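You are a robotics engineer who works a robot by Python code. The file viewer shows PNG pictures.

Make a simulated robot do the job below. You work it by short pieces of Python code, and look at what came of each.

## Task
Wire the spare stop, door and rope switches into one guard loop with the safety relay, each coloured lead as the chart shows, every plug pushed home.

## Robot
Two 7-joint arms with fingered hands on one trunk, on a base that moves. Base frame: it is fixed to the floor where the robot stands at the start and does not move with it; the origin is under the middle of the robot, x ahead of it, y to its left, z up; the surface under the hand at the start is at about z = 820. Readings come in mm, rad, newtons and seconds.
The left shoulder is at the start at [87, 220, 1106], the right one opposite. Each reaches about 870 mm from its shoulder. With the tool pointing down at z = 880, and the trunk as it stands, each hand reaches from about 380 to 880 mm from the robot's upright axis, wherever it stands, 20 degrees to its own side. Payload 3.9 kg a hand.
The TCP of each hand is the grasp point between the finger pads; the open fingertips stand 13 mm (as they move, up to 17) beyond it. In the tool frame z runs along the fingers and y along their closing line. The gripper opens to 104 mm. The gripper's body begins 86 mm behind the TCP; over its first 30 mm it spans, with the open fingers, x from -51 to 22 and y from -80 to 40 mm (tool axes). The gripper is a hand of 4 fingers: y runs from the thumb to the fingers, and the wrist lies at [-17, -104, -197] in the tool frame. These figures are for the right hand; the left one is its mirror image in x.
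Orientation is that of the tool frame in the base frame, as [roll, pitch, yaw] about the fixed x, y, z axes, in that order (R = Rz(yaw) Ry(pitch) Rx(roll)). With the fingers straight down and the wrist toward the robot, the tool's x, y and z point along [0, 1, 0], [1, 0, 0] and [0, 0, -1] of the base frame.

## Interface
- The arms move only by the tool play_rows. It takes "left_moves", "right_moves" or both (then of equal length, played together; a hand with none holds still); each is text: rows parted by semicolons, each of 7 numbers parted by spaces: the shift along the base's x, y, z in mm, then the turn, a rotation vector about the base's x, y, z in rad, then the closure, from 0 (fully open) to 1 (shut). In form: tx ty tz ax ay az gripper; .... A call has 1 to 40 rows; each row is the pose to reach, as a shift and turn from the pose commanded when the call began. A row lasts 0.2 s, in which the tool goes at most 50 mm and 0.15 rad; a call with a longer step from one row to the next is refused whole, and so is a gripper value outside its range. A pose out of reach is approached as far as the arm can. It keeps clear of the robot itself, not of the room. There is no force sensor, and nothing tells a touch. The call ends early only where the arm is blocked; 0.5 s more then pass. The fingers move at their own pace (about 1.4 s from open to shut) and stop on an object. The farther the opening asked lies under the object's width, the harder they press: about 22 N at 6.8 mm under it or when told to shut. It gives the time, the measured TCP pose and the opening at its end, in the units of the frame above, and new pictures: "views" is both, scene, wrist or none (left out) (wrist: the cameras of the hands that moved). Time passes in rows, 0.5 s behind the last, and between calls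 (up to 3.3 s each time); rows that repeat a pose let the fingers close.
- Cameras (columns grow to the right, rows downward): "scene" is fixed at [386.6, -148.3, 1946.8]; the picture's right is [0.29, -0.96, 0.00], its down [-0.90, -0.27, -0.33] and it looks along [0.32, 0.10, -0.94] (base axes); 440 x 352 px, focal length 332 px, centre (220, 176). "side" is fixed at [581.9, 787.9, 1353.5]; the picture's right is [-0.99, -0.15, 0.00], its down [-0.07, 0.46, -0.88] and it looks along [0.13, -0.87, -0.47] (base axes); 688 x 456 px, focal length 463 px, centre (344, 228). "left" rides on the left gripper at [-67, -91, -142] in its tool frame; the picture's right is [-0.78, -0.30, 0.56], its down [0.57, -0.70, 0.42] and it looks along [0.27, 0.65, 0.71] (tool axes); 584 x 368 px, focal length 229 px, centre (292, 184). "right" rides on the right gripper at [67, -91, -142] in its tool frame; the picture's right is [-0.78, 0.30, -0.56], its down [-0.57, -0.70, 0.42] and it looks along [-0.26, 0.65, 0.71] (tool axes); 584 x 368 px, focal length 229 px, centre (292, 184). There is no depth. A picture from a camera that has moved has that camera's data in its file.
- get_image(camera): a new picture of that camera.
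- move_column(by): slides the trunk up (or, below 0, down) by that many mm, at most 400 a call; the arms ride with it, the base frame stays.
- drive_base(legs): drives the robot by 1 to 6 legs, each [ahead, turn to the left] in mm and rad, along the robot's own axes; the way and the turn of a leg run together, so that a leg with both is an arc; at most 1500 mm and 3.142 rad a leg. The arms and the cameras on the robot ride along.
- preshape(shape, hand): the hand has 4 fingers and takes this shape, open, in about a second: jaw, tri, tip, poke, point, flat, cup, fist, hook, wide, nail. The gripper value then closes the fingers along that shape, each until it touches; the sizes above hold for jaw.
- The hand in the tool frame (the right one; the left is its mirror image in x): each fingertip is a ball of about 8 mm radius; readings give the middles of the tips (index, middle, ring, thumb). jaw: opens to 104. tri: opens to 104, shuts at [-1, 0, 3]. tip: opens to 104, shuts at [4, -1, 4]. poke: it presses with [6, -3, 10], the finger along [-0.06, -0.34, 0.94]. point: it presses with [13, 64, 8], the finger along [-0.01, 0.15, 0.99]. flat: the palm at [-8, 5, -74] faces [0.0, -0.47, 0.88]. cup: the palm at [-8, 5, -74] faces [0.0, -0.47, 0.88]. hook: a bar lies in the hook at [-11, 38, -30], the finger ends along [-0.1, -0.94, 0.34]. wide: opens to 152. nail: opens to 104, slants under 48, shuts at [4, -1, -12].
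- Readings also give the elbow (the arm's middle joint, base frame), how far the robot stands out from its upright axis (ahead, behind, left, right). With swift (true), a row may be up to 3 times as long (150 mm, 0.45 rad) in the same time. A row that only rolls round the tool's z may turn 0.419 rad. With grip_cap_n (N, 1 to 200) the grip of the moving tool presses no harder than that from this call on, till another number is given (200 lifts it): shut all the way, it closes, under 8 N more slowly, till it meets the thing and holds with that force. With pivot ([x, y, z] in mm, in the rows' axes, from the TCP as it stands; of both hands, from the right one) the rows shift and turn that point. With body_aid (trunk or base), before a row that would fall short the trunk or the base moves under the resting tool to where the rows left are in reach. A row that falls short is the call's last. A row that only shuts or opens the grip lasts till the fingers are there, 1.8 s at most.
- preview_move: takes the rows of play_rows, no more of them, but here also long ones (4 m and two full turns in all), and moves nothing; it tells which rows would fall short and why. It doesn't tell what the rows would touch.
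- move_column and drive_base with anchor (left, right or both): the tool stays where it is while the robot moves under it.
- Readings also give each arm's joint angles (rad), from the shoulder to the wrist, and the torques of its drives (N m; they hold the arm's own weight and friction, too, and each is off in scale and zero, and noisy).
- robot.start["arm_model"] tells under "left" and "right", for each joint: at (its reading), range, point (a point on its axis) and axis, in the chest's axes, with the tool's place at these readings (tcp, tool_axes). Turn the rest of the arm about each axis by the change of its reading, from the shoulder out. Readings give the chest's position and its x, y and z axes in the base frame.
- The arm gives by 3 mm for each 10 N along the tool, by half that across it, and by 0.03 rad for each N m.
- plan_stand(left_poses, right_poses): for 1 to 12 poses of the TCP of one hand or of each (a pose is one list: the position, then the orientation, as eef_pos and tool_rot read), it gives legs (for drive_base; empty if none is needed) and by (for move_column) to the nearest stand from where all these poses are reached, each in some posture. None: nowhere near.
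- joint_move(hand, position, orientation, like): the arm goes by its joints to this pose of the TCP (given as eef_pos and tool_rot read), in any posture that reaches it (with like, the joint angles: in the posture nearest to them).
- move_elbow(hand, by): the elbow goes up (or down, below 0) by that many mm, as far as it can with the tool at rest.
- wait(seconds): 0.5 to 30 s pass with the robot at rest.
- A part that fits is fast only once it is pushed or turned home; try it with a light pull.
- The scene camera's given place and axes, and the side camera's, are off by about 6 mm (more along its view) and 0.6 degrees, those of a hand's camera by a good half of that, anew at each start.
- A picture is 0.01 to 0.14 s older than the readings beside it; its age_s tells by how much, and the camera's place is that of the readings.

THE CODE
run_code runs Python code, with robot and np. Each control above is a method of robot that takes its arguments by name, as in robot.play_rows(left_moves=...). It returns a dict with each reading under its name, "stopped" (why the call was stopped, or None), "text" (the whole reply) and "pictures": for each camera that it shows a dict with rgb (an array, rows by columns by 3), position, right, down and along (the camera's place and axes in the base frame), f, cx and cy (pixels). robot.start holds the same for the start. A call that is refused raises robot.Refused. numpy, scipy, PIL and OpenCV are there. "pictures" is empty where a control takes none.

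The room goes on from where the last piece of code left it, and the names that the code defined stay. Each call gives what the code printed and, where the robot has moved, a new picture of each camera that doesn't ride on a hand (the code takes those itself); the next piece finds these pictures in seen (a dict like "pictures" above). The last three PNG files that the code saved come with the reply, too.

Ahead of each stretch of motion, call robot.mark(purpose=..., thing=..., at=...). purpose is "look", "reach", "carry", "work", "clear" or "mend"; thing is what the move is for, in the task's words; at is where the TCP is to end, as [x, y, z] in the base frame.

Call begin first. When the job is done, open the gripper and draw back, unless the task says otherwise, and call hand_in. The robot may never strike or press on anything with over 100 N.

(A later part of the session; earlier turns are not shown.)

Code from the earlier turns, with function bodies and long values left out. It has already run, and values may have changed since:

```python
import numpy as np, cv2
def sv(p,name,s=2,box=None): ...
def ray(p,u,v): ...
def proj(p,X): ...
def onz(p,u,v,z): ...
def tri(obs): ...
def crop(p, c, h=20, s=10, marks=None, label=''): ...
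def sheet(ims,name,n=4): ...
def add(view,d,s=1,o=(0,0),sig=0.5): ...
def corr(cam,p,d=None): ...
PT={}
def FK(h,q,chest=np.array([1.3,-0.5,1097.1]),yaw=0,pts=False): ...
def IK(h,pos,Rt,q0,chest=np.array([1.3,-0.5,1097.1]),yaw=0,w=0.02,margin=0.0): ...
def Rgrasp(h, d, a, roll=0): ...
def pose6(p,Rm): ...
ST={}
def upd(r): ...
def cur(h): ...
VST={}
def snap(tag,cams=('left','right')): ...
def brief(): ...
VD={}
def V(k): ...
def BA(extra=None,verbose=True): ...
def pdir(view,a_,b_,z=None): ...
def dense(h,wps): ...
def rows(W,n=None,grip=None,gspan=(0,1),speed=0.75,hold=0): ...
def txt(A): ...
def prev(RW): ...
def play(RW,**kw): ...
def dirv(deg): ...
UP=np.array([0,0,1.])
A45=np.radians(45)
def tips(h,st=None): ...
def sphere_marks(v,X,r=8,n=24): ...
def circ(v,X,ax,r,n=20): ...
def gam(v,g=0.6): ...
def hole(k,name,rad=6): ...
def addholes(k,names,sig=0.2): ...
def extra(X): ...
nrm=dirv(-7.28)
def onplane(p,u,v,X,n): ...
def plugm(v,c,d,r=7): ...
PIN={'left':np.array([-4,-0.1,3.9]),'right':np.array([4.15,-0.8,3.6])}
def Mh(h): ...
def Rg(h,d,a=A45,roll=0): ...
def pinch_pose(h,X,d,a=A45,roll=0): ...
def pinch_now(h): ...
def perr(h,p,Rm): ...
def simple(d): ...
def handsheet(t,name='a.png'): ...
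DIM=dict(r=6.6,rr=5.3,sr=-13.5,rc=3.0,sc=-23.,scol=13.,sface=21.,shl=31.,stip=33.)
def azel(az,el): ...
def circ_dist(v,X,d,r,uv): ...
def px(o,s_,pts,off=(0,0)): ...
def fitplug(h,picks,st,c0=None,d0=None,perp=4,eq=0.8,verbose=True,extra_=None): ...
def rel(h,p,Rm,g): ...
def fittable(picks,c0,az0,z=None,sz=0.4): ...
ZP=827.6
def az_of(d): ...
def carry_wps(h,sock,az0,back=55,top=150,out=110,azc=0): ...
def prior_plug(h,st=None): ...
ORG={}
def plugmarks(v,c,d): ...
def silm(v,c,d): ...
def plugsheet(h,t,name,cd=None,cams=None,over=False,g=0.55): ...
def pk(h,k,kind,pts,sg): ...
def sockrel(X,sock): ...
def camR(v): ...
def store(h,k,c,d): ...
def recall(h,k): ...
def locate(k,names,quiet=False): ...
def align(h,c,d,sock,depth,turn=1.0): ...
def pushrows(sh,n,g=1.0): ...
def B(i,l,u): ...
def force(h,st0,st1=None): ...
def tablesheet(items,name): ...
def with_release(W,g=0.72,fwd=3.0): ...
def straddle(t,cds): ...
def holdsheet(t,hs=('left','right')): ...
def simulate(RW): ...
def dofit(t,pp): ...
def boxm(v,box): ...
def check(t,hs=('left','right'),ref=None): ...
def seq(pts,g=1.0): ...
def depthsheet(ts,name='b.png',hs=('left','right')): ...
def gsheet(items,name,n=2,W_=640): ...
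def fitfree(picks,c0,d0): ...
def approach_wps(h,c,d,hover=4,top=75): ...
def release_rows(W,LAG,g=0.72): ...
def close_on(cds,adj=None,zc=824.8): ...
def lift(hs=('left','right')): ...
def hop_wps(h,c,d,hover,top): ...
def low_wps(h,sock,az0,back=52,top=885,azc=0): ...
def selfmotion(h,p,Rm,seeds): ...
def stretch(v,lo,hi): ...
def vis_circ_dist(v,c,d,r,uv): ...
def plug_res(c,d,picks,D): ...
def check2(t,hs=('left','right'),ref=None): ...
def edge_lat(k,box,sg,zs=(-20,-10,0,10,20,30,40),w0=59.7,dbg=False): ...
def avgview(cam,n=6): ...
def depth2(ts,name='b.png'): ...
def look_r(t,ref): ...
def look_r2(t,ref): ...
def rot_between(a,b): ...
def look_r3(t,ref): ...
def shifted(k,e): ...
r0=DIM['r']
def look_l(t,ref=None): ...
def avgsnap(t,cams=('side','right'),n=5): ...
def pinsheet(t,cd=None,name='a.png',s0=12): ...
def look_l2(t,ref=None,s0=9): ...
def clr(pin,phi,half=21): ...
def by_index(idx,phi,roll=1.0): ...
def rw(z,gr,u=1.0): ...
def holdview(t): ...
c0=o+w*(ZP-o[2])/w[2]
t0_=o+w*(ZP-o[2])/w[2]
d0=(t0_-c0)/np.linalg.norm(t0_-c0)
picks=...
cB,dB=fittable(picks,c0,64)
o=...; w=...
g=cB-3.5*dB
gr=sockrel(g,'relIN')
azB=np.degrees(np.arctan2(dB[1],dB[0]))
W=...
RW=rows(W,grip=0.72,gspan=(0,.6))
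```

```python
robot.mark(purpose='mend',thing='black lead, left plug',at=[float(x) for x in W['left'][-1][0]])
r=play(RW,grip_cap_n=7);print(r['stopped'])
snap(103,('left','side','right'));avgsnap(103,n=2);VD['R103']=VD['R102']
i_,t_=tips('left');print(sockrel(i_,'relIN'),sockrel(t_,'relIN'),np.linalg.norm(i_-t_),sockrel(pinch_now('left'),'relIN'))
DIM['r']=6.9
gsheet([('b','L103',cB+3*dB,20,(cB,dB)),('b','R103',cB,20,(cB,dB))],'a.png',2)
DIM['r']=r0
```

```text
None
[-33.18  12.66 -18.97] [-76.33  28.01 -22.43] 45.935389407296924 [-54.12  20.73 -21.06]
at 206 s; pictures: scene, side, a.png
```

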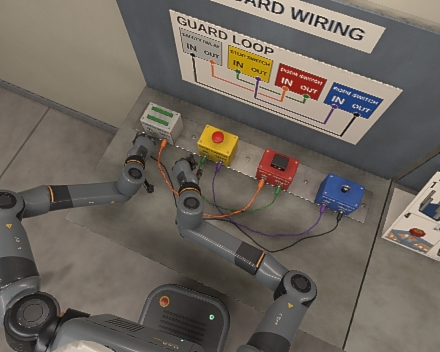

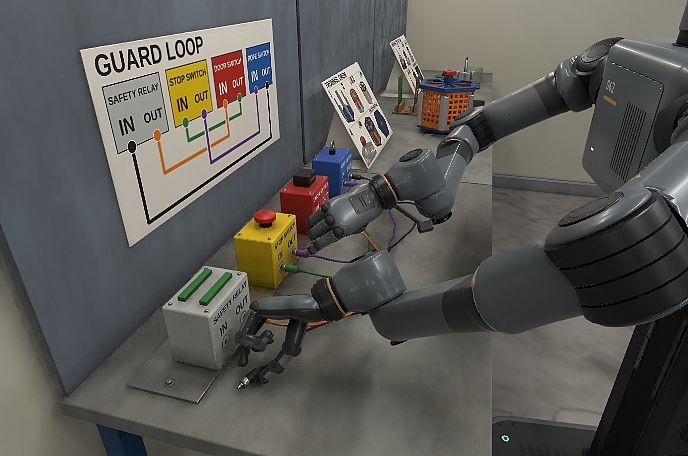

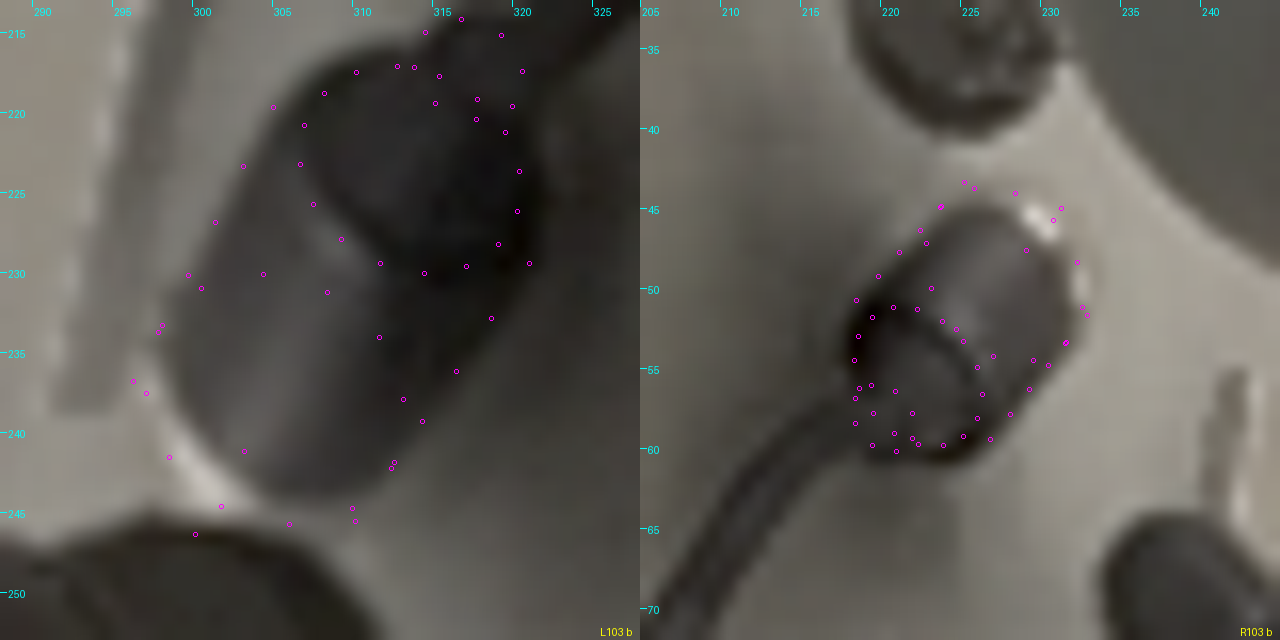

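```python
g=cB-3.0*dB;g[2]=824.8
e=np.array(rel('left',*pinch_pose('left',g,dB,roll=0),0.78));print(e)
robot.mark(purpose='reach',thing='black lead, left plug',at=[float(x) for x in cur('left')[0]+e[:3]])
r=play({'left':np.array([np.r_[e[:6]*.6,0.76],e,np.r_[e[:6],1]])},grip_cap_n=6);print(r['stopped'])
snap(104,('left','side','right'));avgsnap(104,n=2)
i_,t_=tips('left');print(sockrel(i_,'relIN'),sockrel(t_,'relIN'),np.linalg.norm(i_-t_),sockrel(pinch_now('left'),'relIN'),force('left',VST[103]) if 103 in VST else list(VST)[-3:])
holdview(104)
```

```text
[ -1.58   1.34 -13.53   0.     0.     0.01   0.78]
None
[-41.62  14.4  -28.98] [-68.08  24.6  -28.34] 28.369173410587752 [-54.26  20.47 -30.37] ['L104', 'S104', 'R104']
at 208 s; pictures: scene, side, a.png
```

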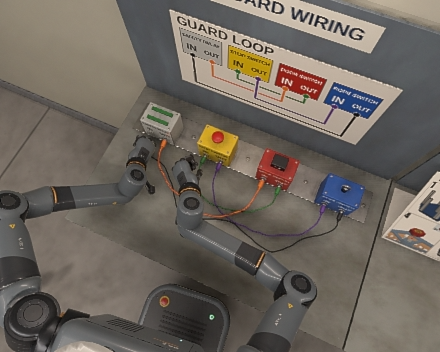

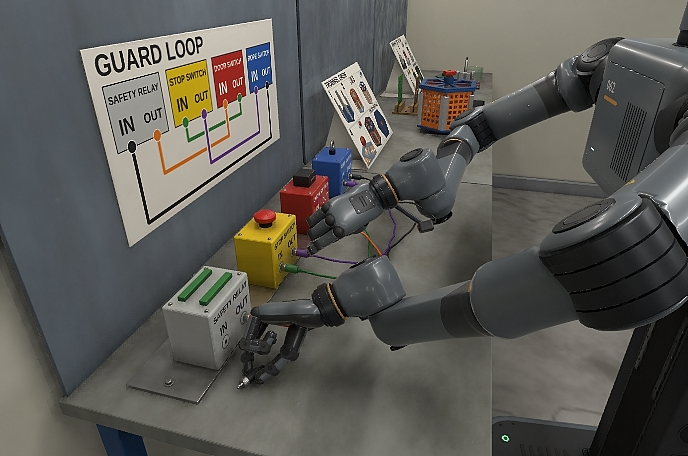

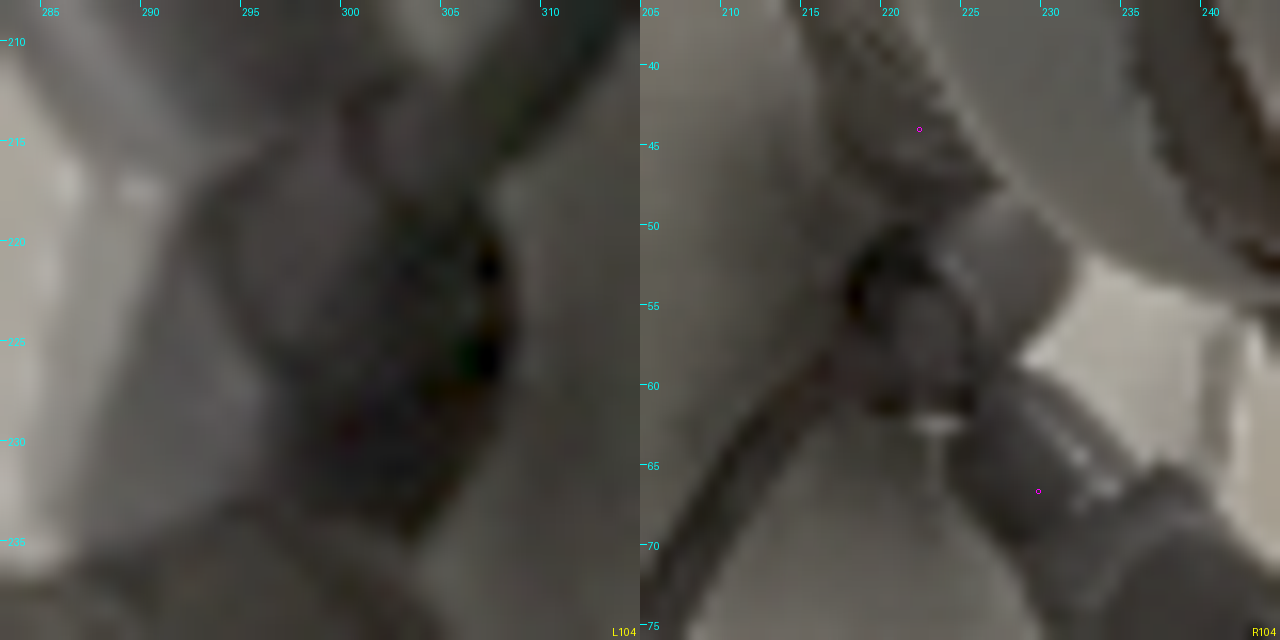

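```python
off=4.2*UP
W={'left':[pinch_pose('left',PT['relIN']+B(-55,19.5,-22)+off,dirv(60)),pinch_pose('left',PT['relIN']+B(-55,7,-6)+off,dirv(26)),pinch_pose('left',PT['relIN']+B(-45,0,2)+off,dirv(-5.5))]}
RW=rows(W,n=15);print(RW['left'].round(2))
robot.mark(purpose='carry',thing='black lead, left plug',at=[float(x) for x in W['left'][-1][0]-off])
r=play(RW,grip_cap_n=7);print(r['stopped'])
snap(105,('left','side','right'));avgsnap(105,n=5)
i_,t_=tips('left');print(sockrel(i_,'relIN'),sockrel(t_,'relIN'),np.linalg.norm(i_-t_))
locate('R105',['relIN']);print(proj(V('R105'),PT['relIN']))
pinsheet(105,None,'a.png',s0=16)
ORG[('p','L105')]=((299-16,224-16),24,(0,0))
sheet([crop(gam(V('L105'),.5),(299,224),16,24,None,'L105')],'b.png',1)
```

```text
[[ -0.4   -0.32   6.15  -0.     0.    -0.01   1.  ]
 [ -0.92  -1.29  14.05  -0.01   0.    -0.05   1.  ]
 [ -1.21  -2.9   18.1   -0.01   0.    -0.12   1.  ]
 [ -1.5   -5.01  21.77  -0.01   0.    -0.22   1.  ]
 [ -1.71  -7.14  24.17  -0.01   0.    -0.32   1.  ]
 [ -1.83  -9.19  25.76  -0.01   0.    -0.43   1.  ]
 [ -1.9  -11.14  27.11  -0.01   0.    -0.53   1.  ]
 [ -1.91 -12.93  28.75  -0.     0.01  -0.64   1.  ]
 [ -1.38 -14.6   30.59  -0.     0.01  -0.74   1.  ]
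 [ -0.08 -16.2   32.29  -0.     0.01  -0.84   1.  ]
 [  1.83 -17.71  33.82  -0.     0.01  -0.94   1.  ]
 [  4.13 -19.11  35.14  -0.     0.01  -1.04   1.  ]
 [  6.09 -20.11  35.99  -0.     0.01  -1.11   1.  ]
 [  7.31 -20.69  36.43  -0.     0.01  -1.16   1.  ]
 [  7.72 -20.88  36.57  -0.     0.01  -1.18   1.  ]]
None
[-46.68  -8.37   0.9 ] [-47.02  17.57   2.48] 25.99307600111999
  R105 relIN [-0.3 -0.5] 54; -> [ 0.1  0.2  0.1 -0.9  0.4  0. ]
[258.99  92.94]
at 211 s; pictures: scene, side, a.png, b.png
```

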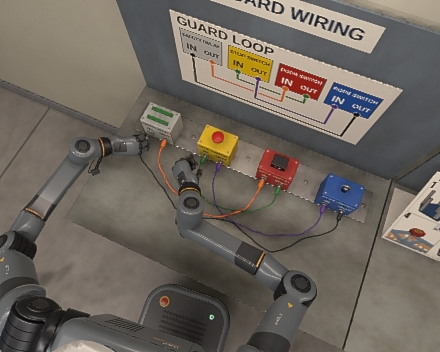

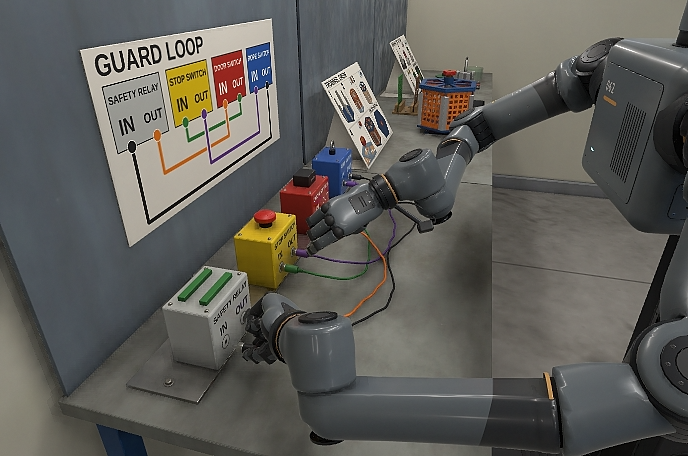

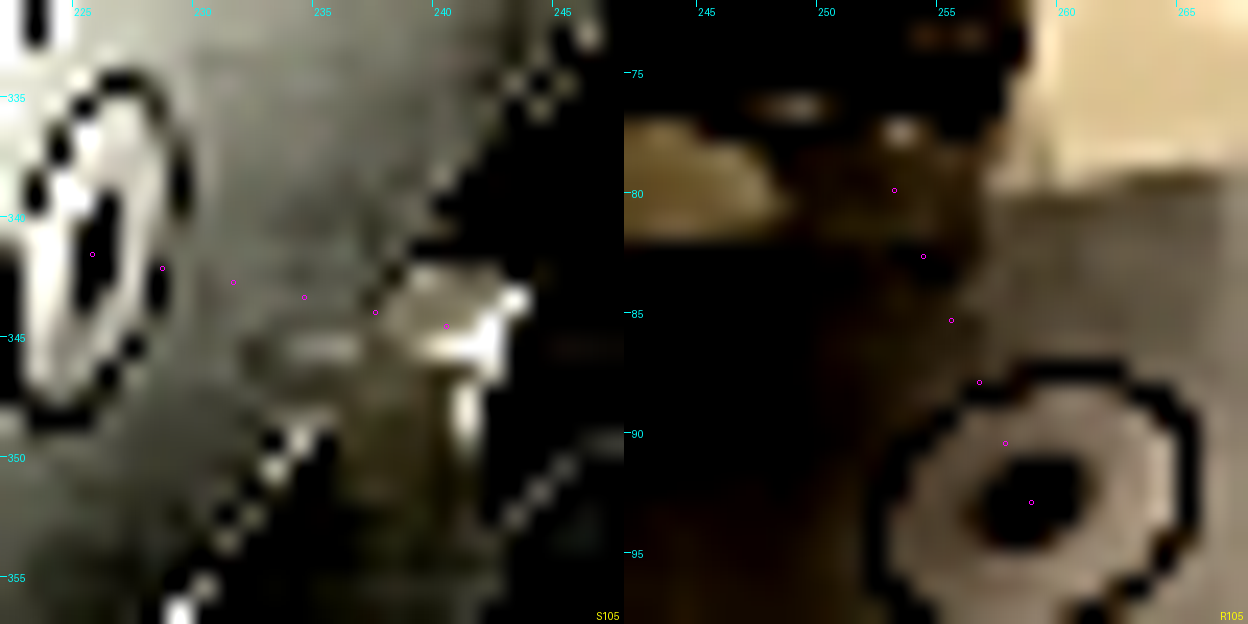

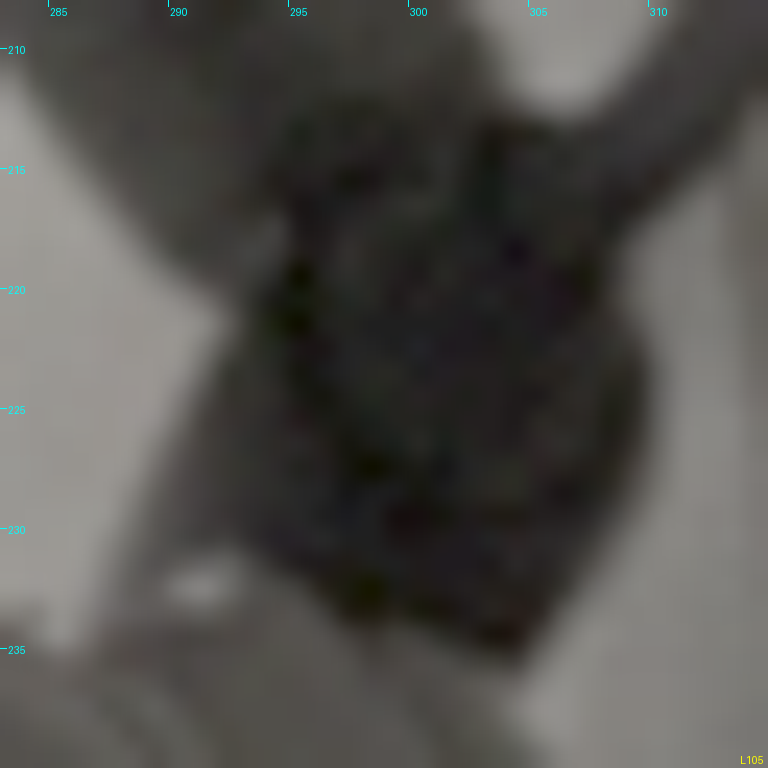

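```python
avgsnap(105,cams=('left',),n=6)
X=PT['relIN'];ims=[]
for j,(k,lo,hi,hh,sc_,s0) in enumerate((('S',20,140,16,20,22),('R',30,130,16,20,26))):
    v=V(k+'105');uv=proj(v,X-s0*nrm);ORG[('p',k+'105')]=((int(round(uv[0]))-hh,int(round(uv[1]))-hh),sc_,(j*640,0))
    ims.append(crop(stretch(v,lo,hi),uv,hh,sc_,[proj(v,X-s_*nrm) for s_ in(0,10,20,30,40)],k+'105'))
ORG[('p','L105')]=((299-16,224-16),20,(0,640))
ims.append(crop(stretch(V('L105'),0,70),(299,224),16,20,None,'L105'))
v=V('R105');ims.append(crop(gam(v,.6),proj(v,X-35*nrm),32,10,None,'R105'))
sheet(ims,'a.png',2)
print(ST['left_fingertips'],ST['left_finger_gap'],VST['L104']['left_fingertips'],VST['L100']['left_fingertips'],VST['L101']['left_fingertips'])
```

```text
[[-7.6, 11.6, 3.6], [11.0, -2.9, -52.7], [30.2, -6.0, -59.3], [0.6, -13.0, 1.8]] 11.6 [[-7.5, 13.5, 2.7], [11.0, -2.9, -52.7], [29.5, -6.9, -61.1], [0.4, -13.7, 1.1]] [[-7.6, 16.2, 3.9], [11.1, -2.3, -55.5], [29.8, -5.0, -62.7], [-0.4, -11.7, 2.3]] [[-6.8, 14.1, 4.2], [10.6, -1.4, -58.0], [30.0, -4.4, -62.9], [2.1, -10.4, 1.7]]
at 211 s; pictures: a.png
```

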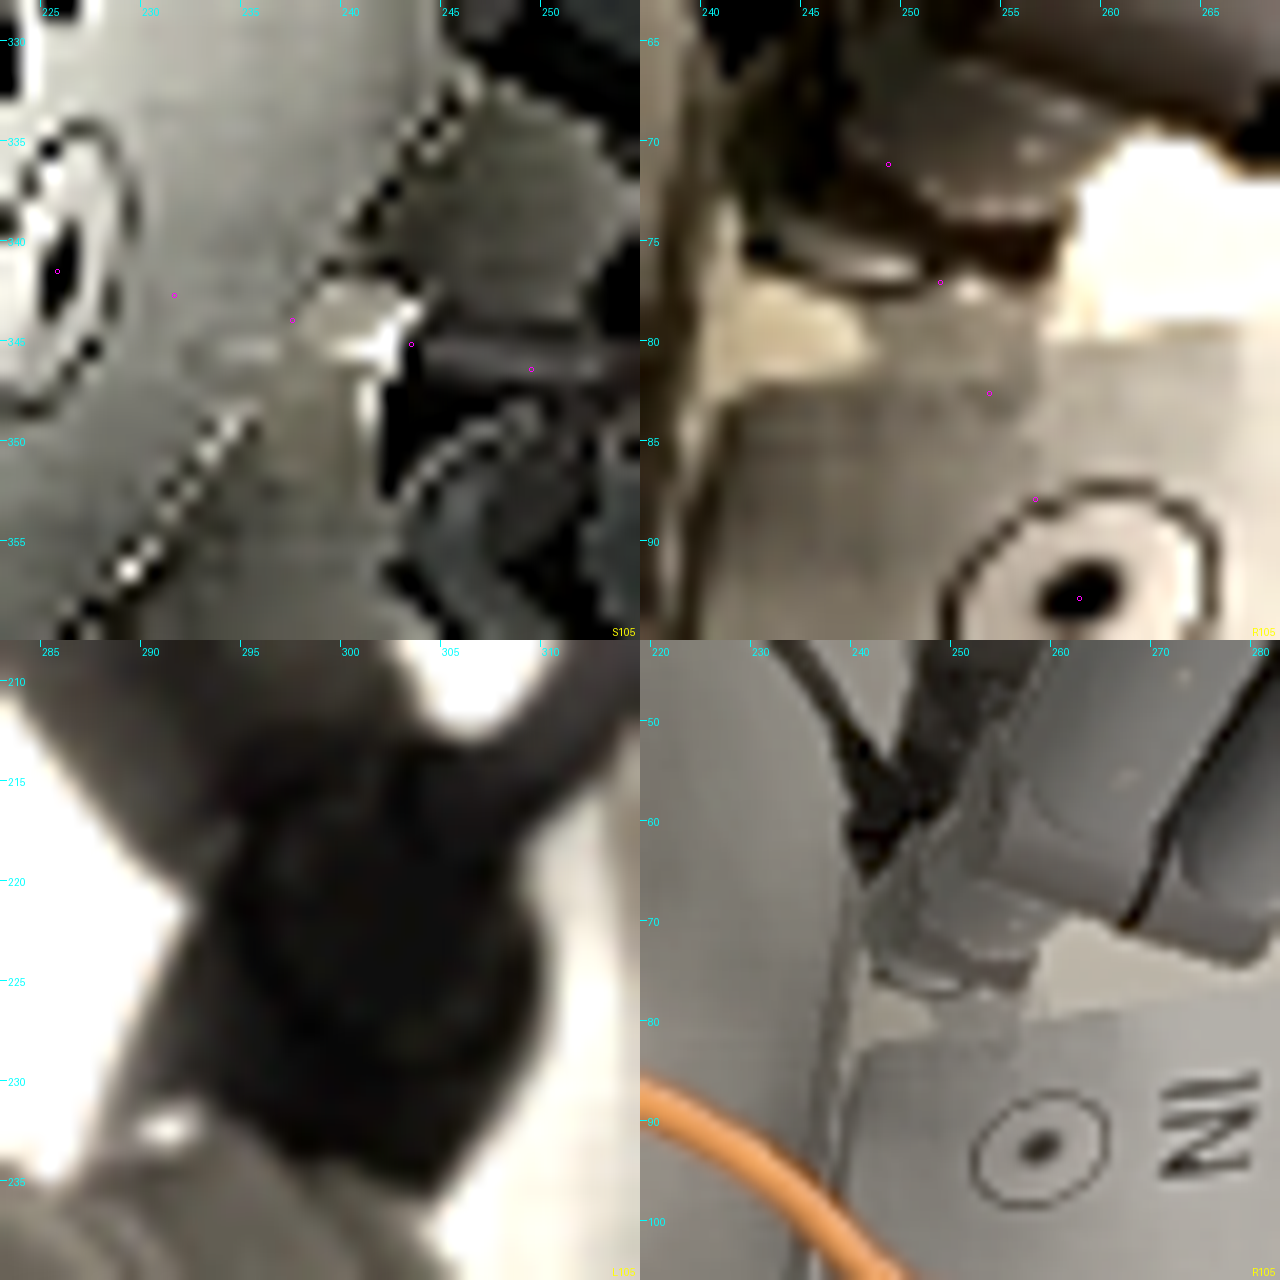

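```python
avgsnap(105,n=8)
def diffv(k,k0,uv,hh,gain=5):
    a=V(k)['rgb'].astype(float).mean(2);b=V(k0)['rgb'].astype(float).mean(2)
    u,w=int(uv[0]),int(uv[1]);sl=np.s_[w-hh:w+hh,u-hh:u+hh];g=np.median(a[sl]/np.maximum(b[sl],1))
    v=dict(V(k));v['rgb']=np.repeat(np.clip(128+gain*(a-g*b),0,255).astype(np.uint8)[...,None],3,2);return v
ims=[]
for j,(k,lo,hi,hh,sc_,s0) in enumerate((('S',55,135,13,24,16),('R',70,125,13,24,16))):
    v=V(k+'105');uv=proj(v,X-s0*nrm);ORG[('p',k+'105')]=((int(round(uv[0]))-hh,int(round(uv[1]))-hh),sc_,(j*624,0))
    mk=[proj(v,X-s_*nrm) for s_ in(0,10,20,30,40)]
    ims.append(crop(stretch(v,lo,hi),uv,hh,sc_,mk,k+'105'))
for j,k in enumerate('SR'):
    v=V(k+'105');uv=proj(v,X-16*nrm)
    ims.append(crop(diffv(k+'105',k+'102',proj(v,X),8),uv,13,24,[proj(v,X-s_*nrm) for s_ in(0,10,20,30,40)],'diff'))
sheet(ims,'a.png',2)
```

```text
at 211 s; pictures: a.png
```

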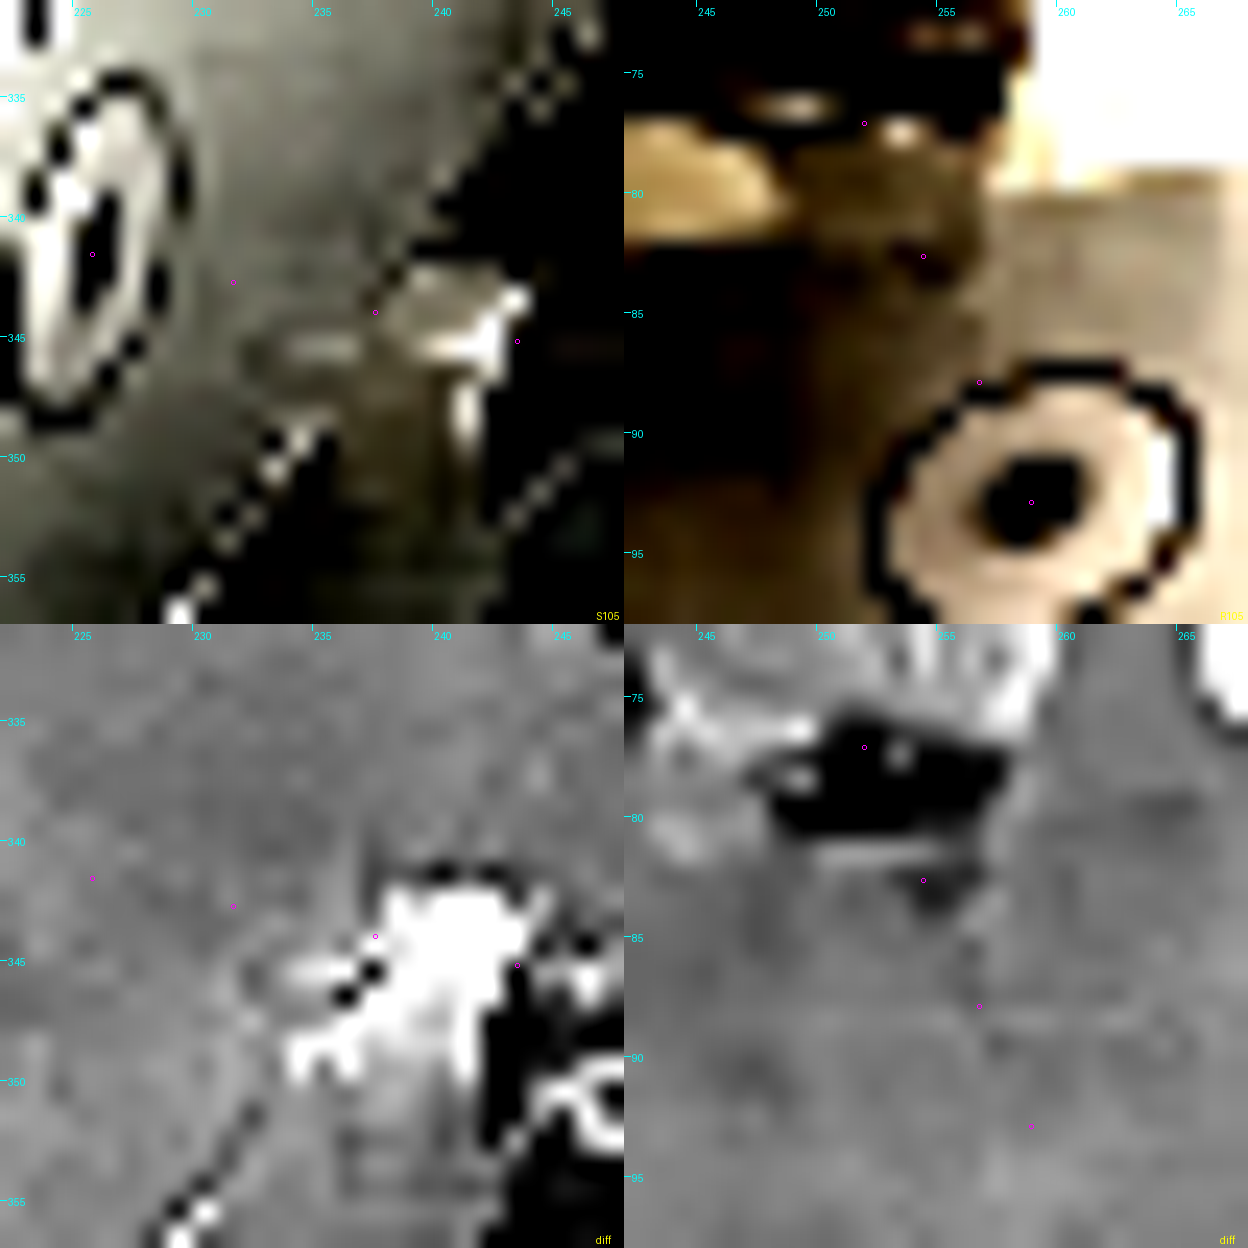

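```python
DIM['r']=6.9
picks=[pk('p','L105','ring',[(252,900),(275,970),(335,1025),(410,1050),(470,1025)],.8),
pk('p','L105','sil',[(165,945),(125,1040),(92,1140),(535,1045),(490,1125),(445,1190)],.5),
pk('p','S105','stip',[(243,362)],.5),pk('p','S105','col',[(520,325),(500,385),(484,450)],.5),pk('p','S105','sil',[(440,265),(420,520)],.6),
pk('p','R105','sil',[(985,170),(980,215),(775,175),(790,205)],.5)]
c,d=fitplug('left',picks,VST['L105'],*prior_plug('left'),perp=6,eq=1.5)
print('tip',sockrel(c+31.6*d,'relIN'),'rear',sockrel(c-13*d,'relIN'))
ims=[]
for j,(k,lo,hi,hh,sc_,s0) in enumerate((('S',20,140,16,20,22),('R',40,125,16,20,22))):
    v=V(k+'105');uv=proj(v,X-s0*nrm);ims.append(crop(stretch(v,lo,hi),uv,hh,sc_,plugmarks(v,c,d),k+'105'))
v=V('L105');ims.append(crop(stretch(v,0,70),(299,224),16,20,plugmarks(v,c,d),'L105'))
sheet(ims,'a.png',2)
DIM['r']=r0
```

```text
left c [799.4  278.56 857.66] az,el [-7.73 -0.99] +- [1.42 1.04] tip [830.7  274.32 857.11] +- [0.64 1.08 0.72]
   pinch at s -1.2 off axis [ 0.06 -0.02  3.41] cost 8.7 / 25 perp 1.2 res [-0.  -0.1 -0.1  0.3 -0.3  0.7  0.6 -0.5  0.2  0.6  0.2  1.6  0.5  0.2 -0.8 -0.7  1.5  0.3 -1.6 -3.5 -1.5 -1.7 -0.1  0.2  0.7]
tip [-14.09   4.36  -2.28] rear [-58.68   4.7   -1.51]
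at 211 s; pictures: a.png
```

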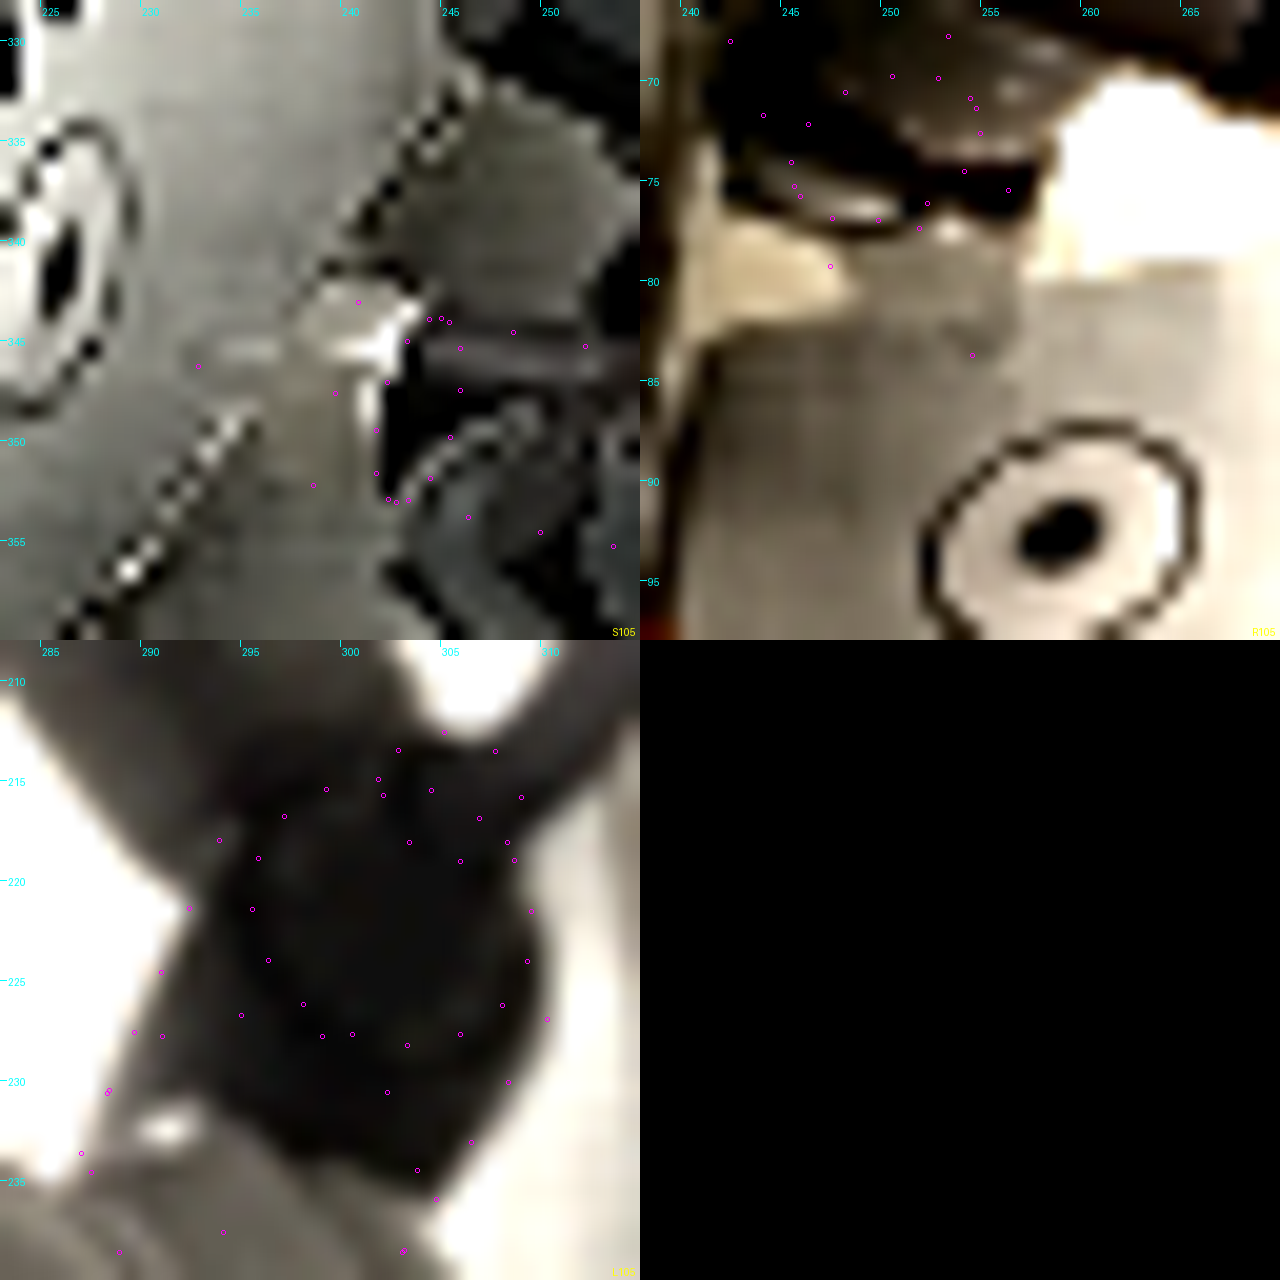

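```python
store('left','L105',c,d)
robot.mark(purpose='carry',thing='black lead, left plug',at=[float(x) for x in cur('left')[0]+B(11,-4.2,2.3)])
r=play({'left':seq([(3,-2,1.2),(7.5,-3.8,2.2),(10.5,-4.3,2.4)])});print(r['stopped'])
look_l2(106,'L105')
```

```text
None
tip [-2.07 -1.43  1.8 ] rear [-46.66  -1.06   2.55] fingers [-37.03 -15.     5.48] [-37.43  10.94   7.1 ] 26.0 F [ 1.6 -0.7 -0.8]
at 212 s; pictures: scene, side, a.png
```

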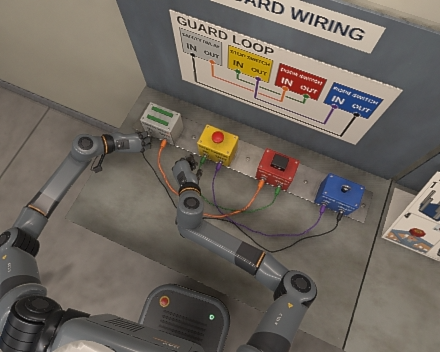

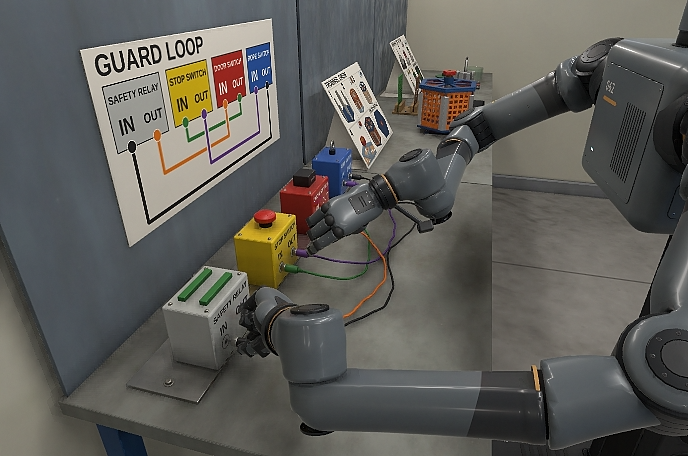

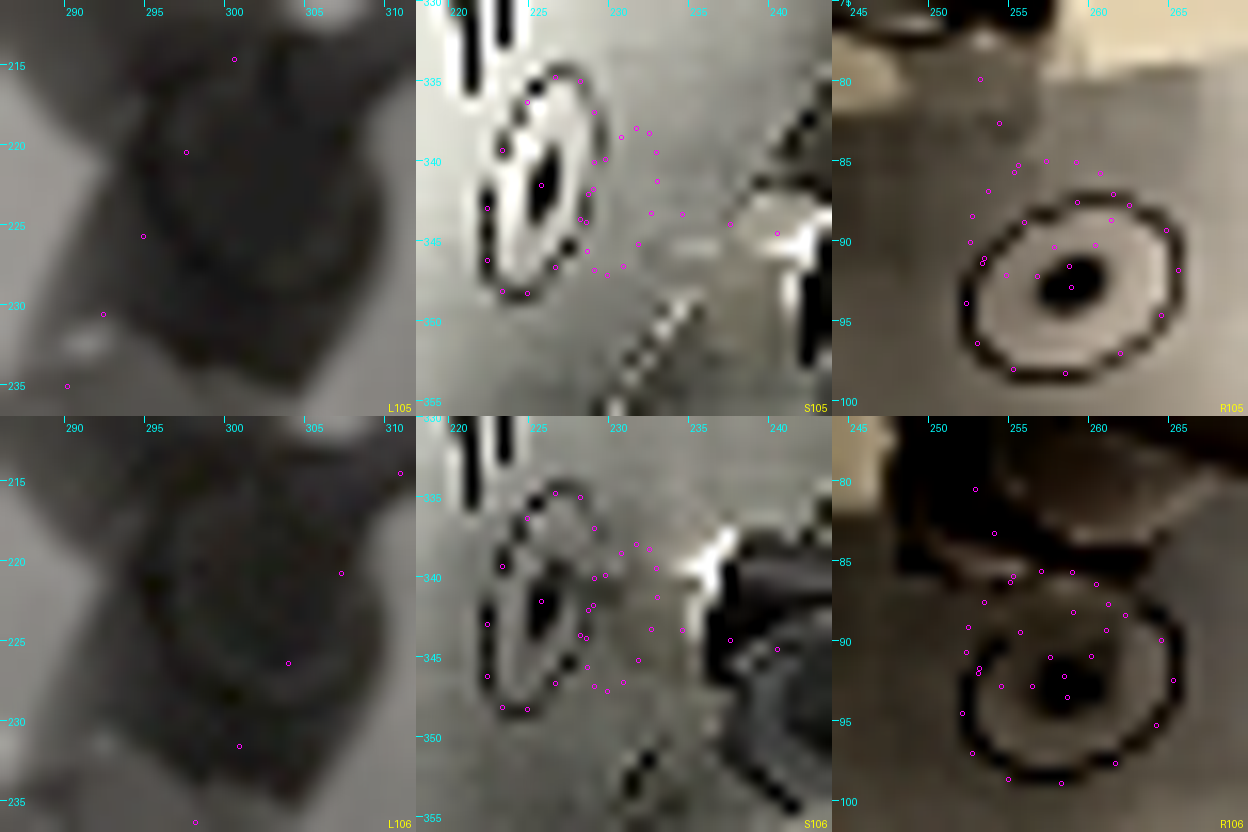

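```python
avgsnap(106,n=10);VD['R106']=VD['R105'];VD['R93']=VD['R105'].copy()
DIM['r']=6.9
c,d=recall('left','L106');ims=[]
for mk in(0,1):
  for j,(k,lo,hi) in enumerate((('S',40,135),('R',45,110))):
    v=V(k+'106');uv=proj(v,X-8*nrm);ORG[('p',k+'106')]=((int(round(uv[0]))-13,int(round(uv[1]))-13),24,(j*624,0))
    ims.append(crop(stretch(v,lo,hi),uv,13,24,plugmarks(v,c,d) if mk else [proj(v,X)],k+'106'))
sheet(ims,'a.png',2);DIM['r']=r0
```

```text
at 212 s; pictures: a.png
```

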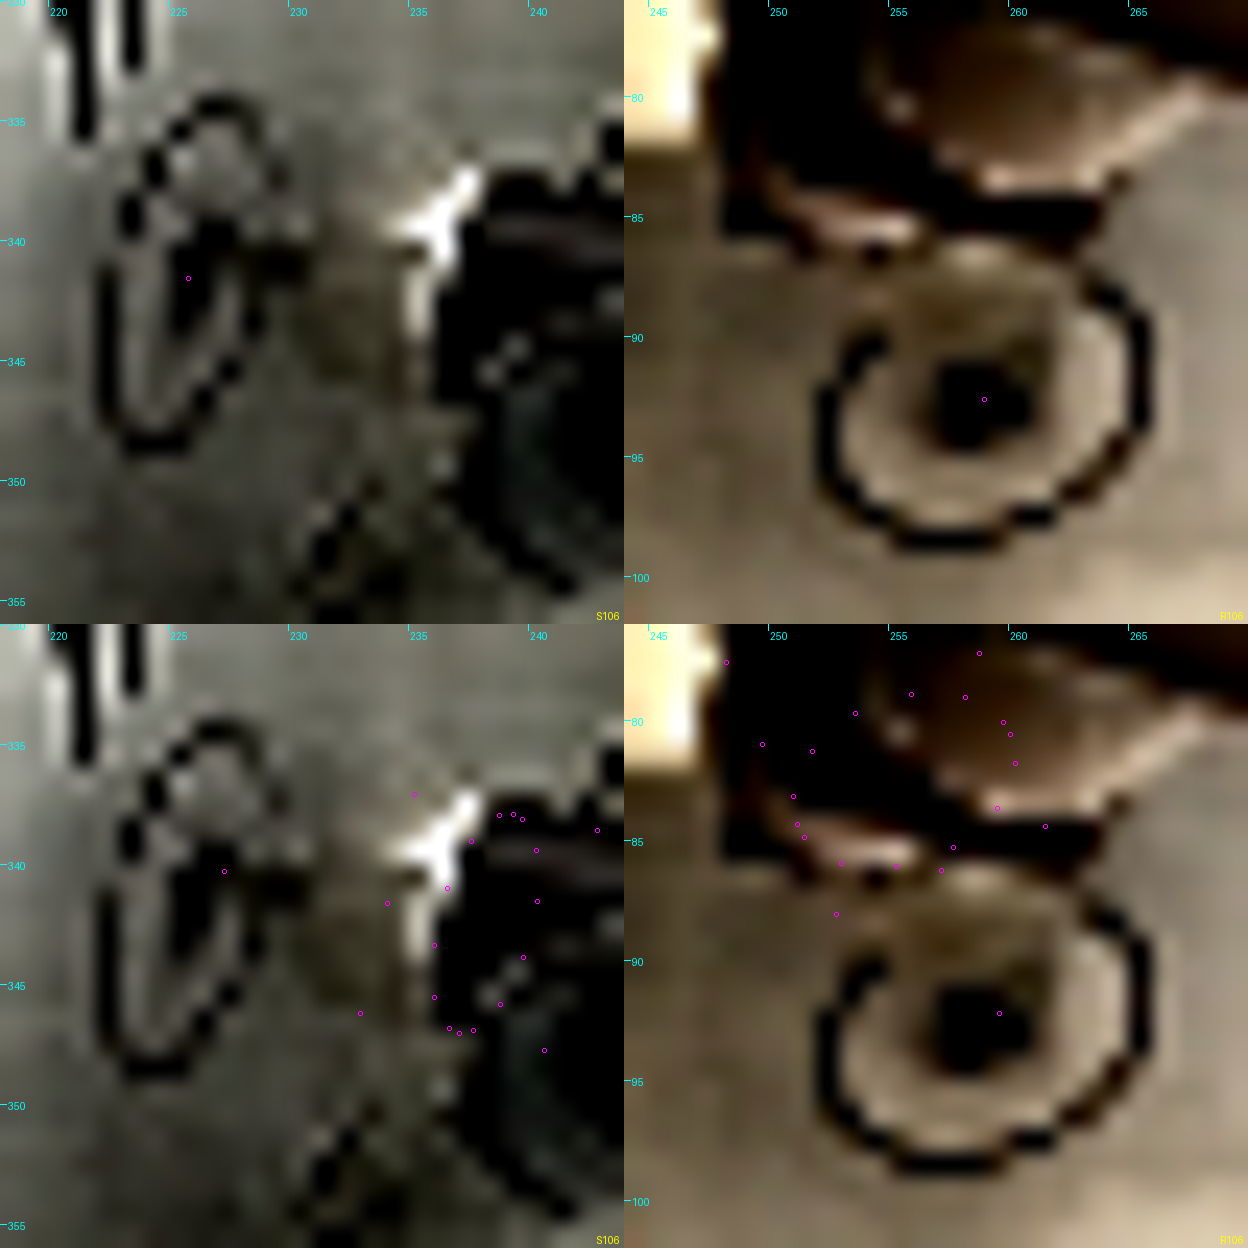

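```python
robot.mark(purpose='work',thing='black lead, left plug into relay IN',at=[float(x) for x in cur('left')[0]+B(6,1.5,-1.9)])
r=play({'left':seq([(0.2,1.0,-1.2),(0.6,1.5,-1.9)])});print(r['stopped'])
look_l2(107,'L105')
```

```text
None
tip [-0.75  1.58  0.05] rear [-45.34   2.3    0.82] fingers [-36.   -10.43   4.02] [-36.22  15.52   5.56] 26.0 F [ 1.1 -0.6 -0.1]
at 213 s; pictures: scene, side, a.png
```

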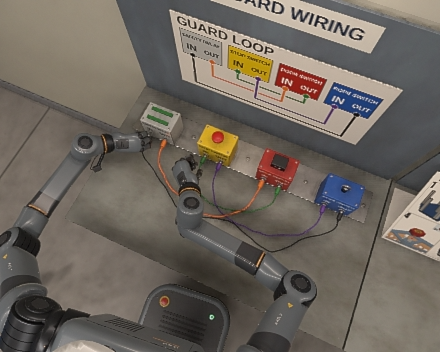

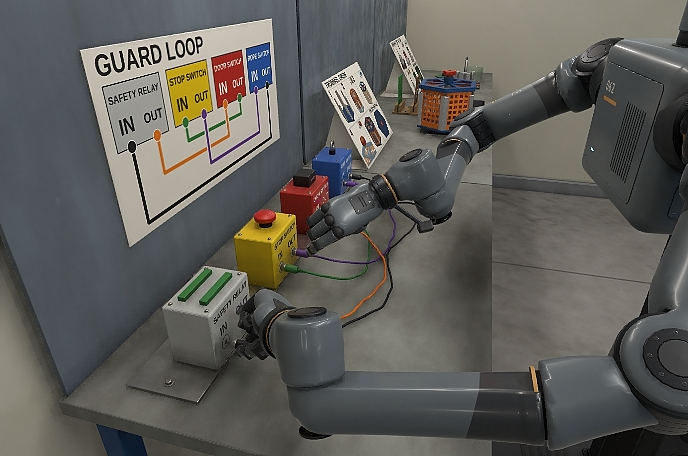

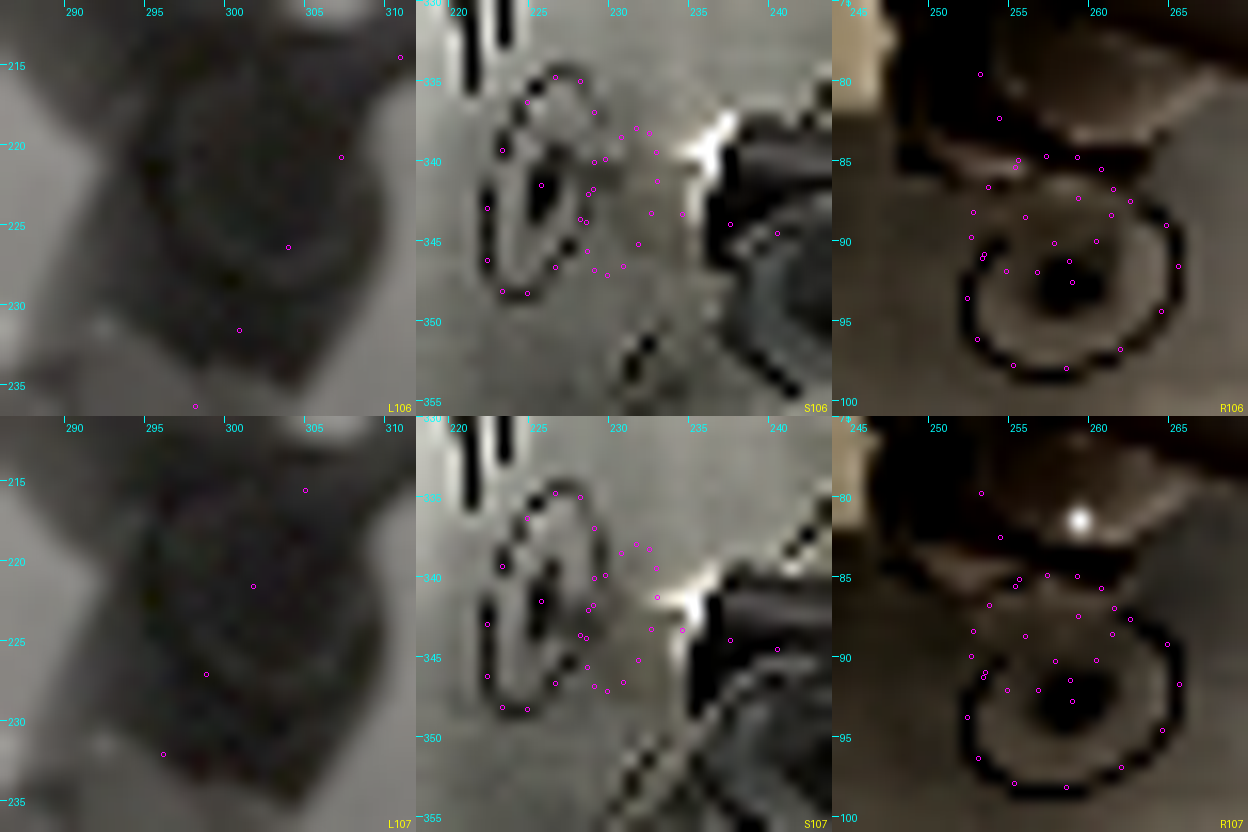

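```python
r=play({'left':seq([(1,-0.5,0.1),(2.3,-0.7,0.2),(3.5,-0.7,0.2)])});print(r['stopped'])
look_l2(108,'L107')
```

```text
None
tip [ 0.59 -1.43 -0.16] rear [-43.99  -0.69   0.65] fingers [-33.53 -13.62   2.88] [-33.64  12.33   4.5 ] 26.0 F [0.8 0.6 0.1]
at 214 s; pictures: scene, side, a.png
```

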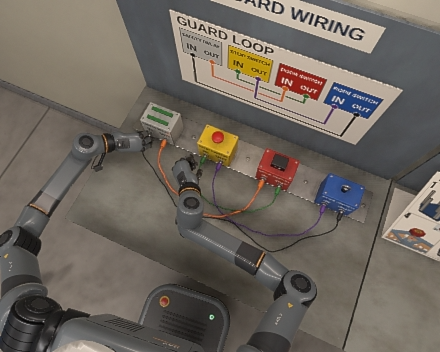

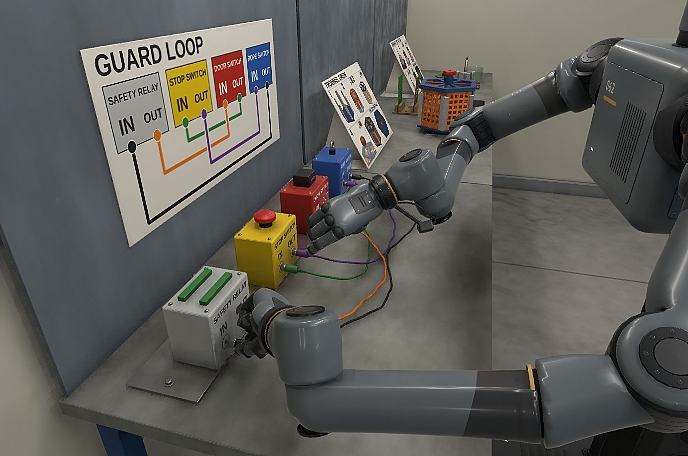

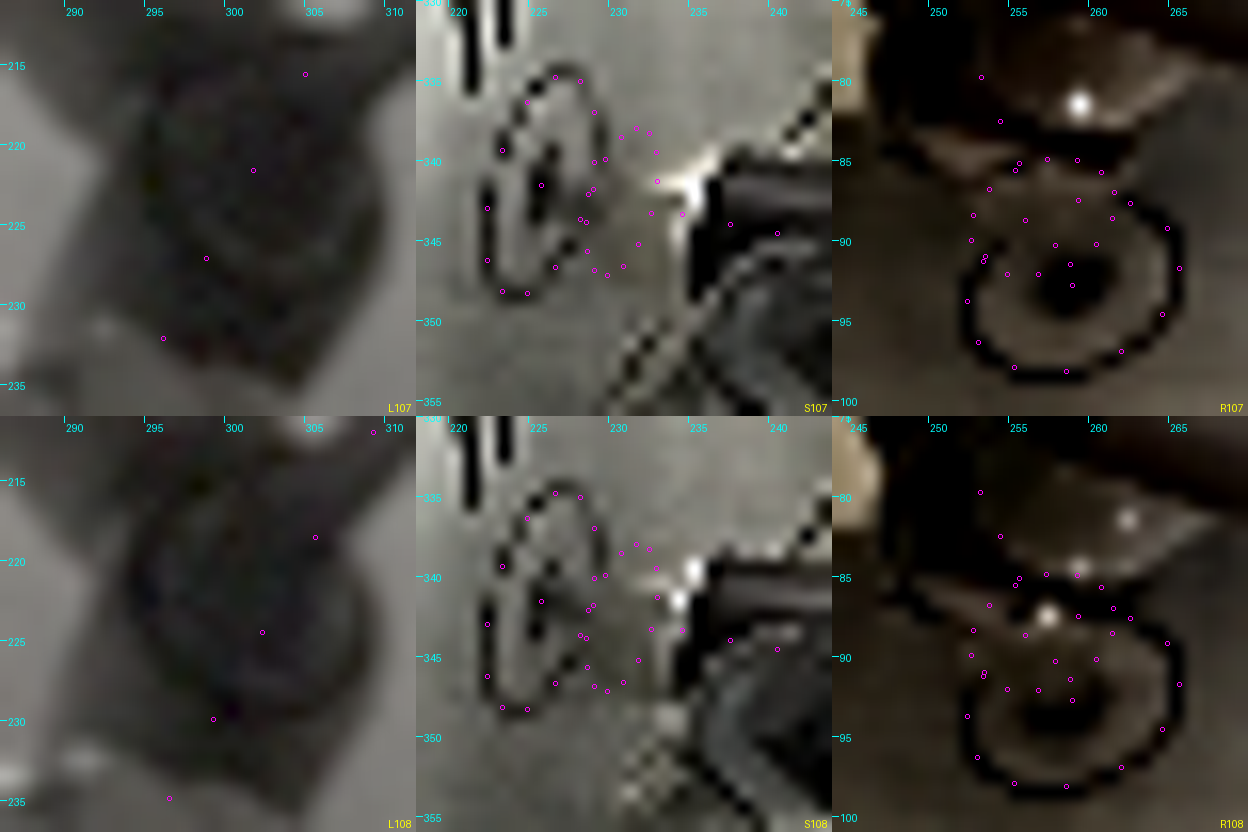

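```python
r=play({'left':seq([(0,0,0),(0,0.2,-0.2),(1.5,0.3,-0.4),(3,0.3,-0.6)])},grip_cap_n=14);print(r['stopped'])
look_l2(109,'L107')
```

```text
None
tip [ 3.43 -0.32 -0.05] rear [-41.15   0.39   0.85] fingers [-31.88  -9.79   2.75] [-31.11  14.13   6.2 ] 24.2 F [ 3.4 -0.2 -0. ]
at 215 s; pictures: scene, side, a.png
```

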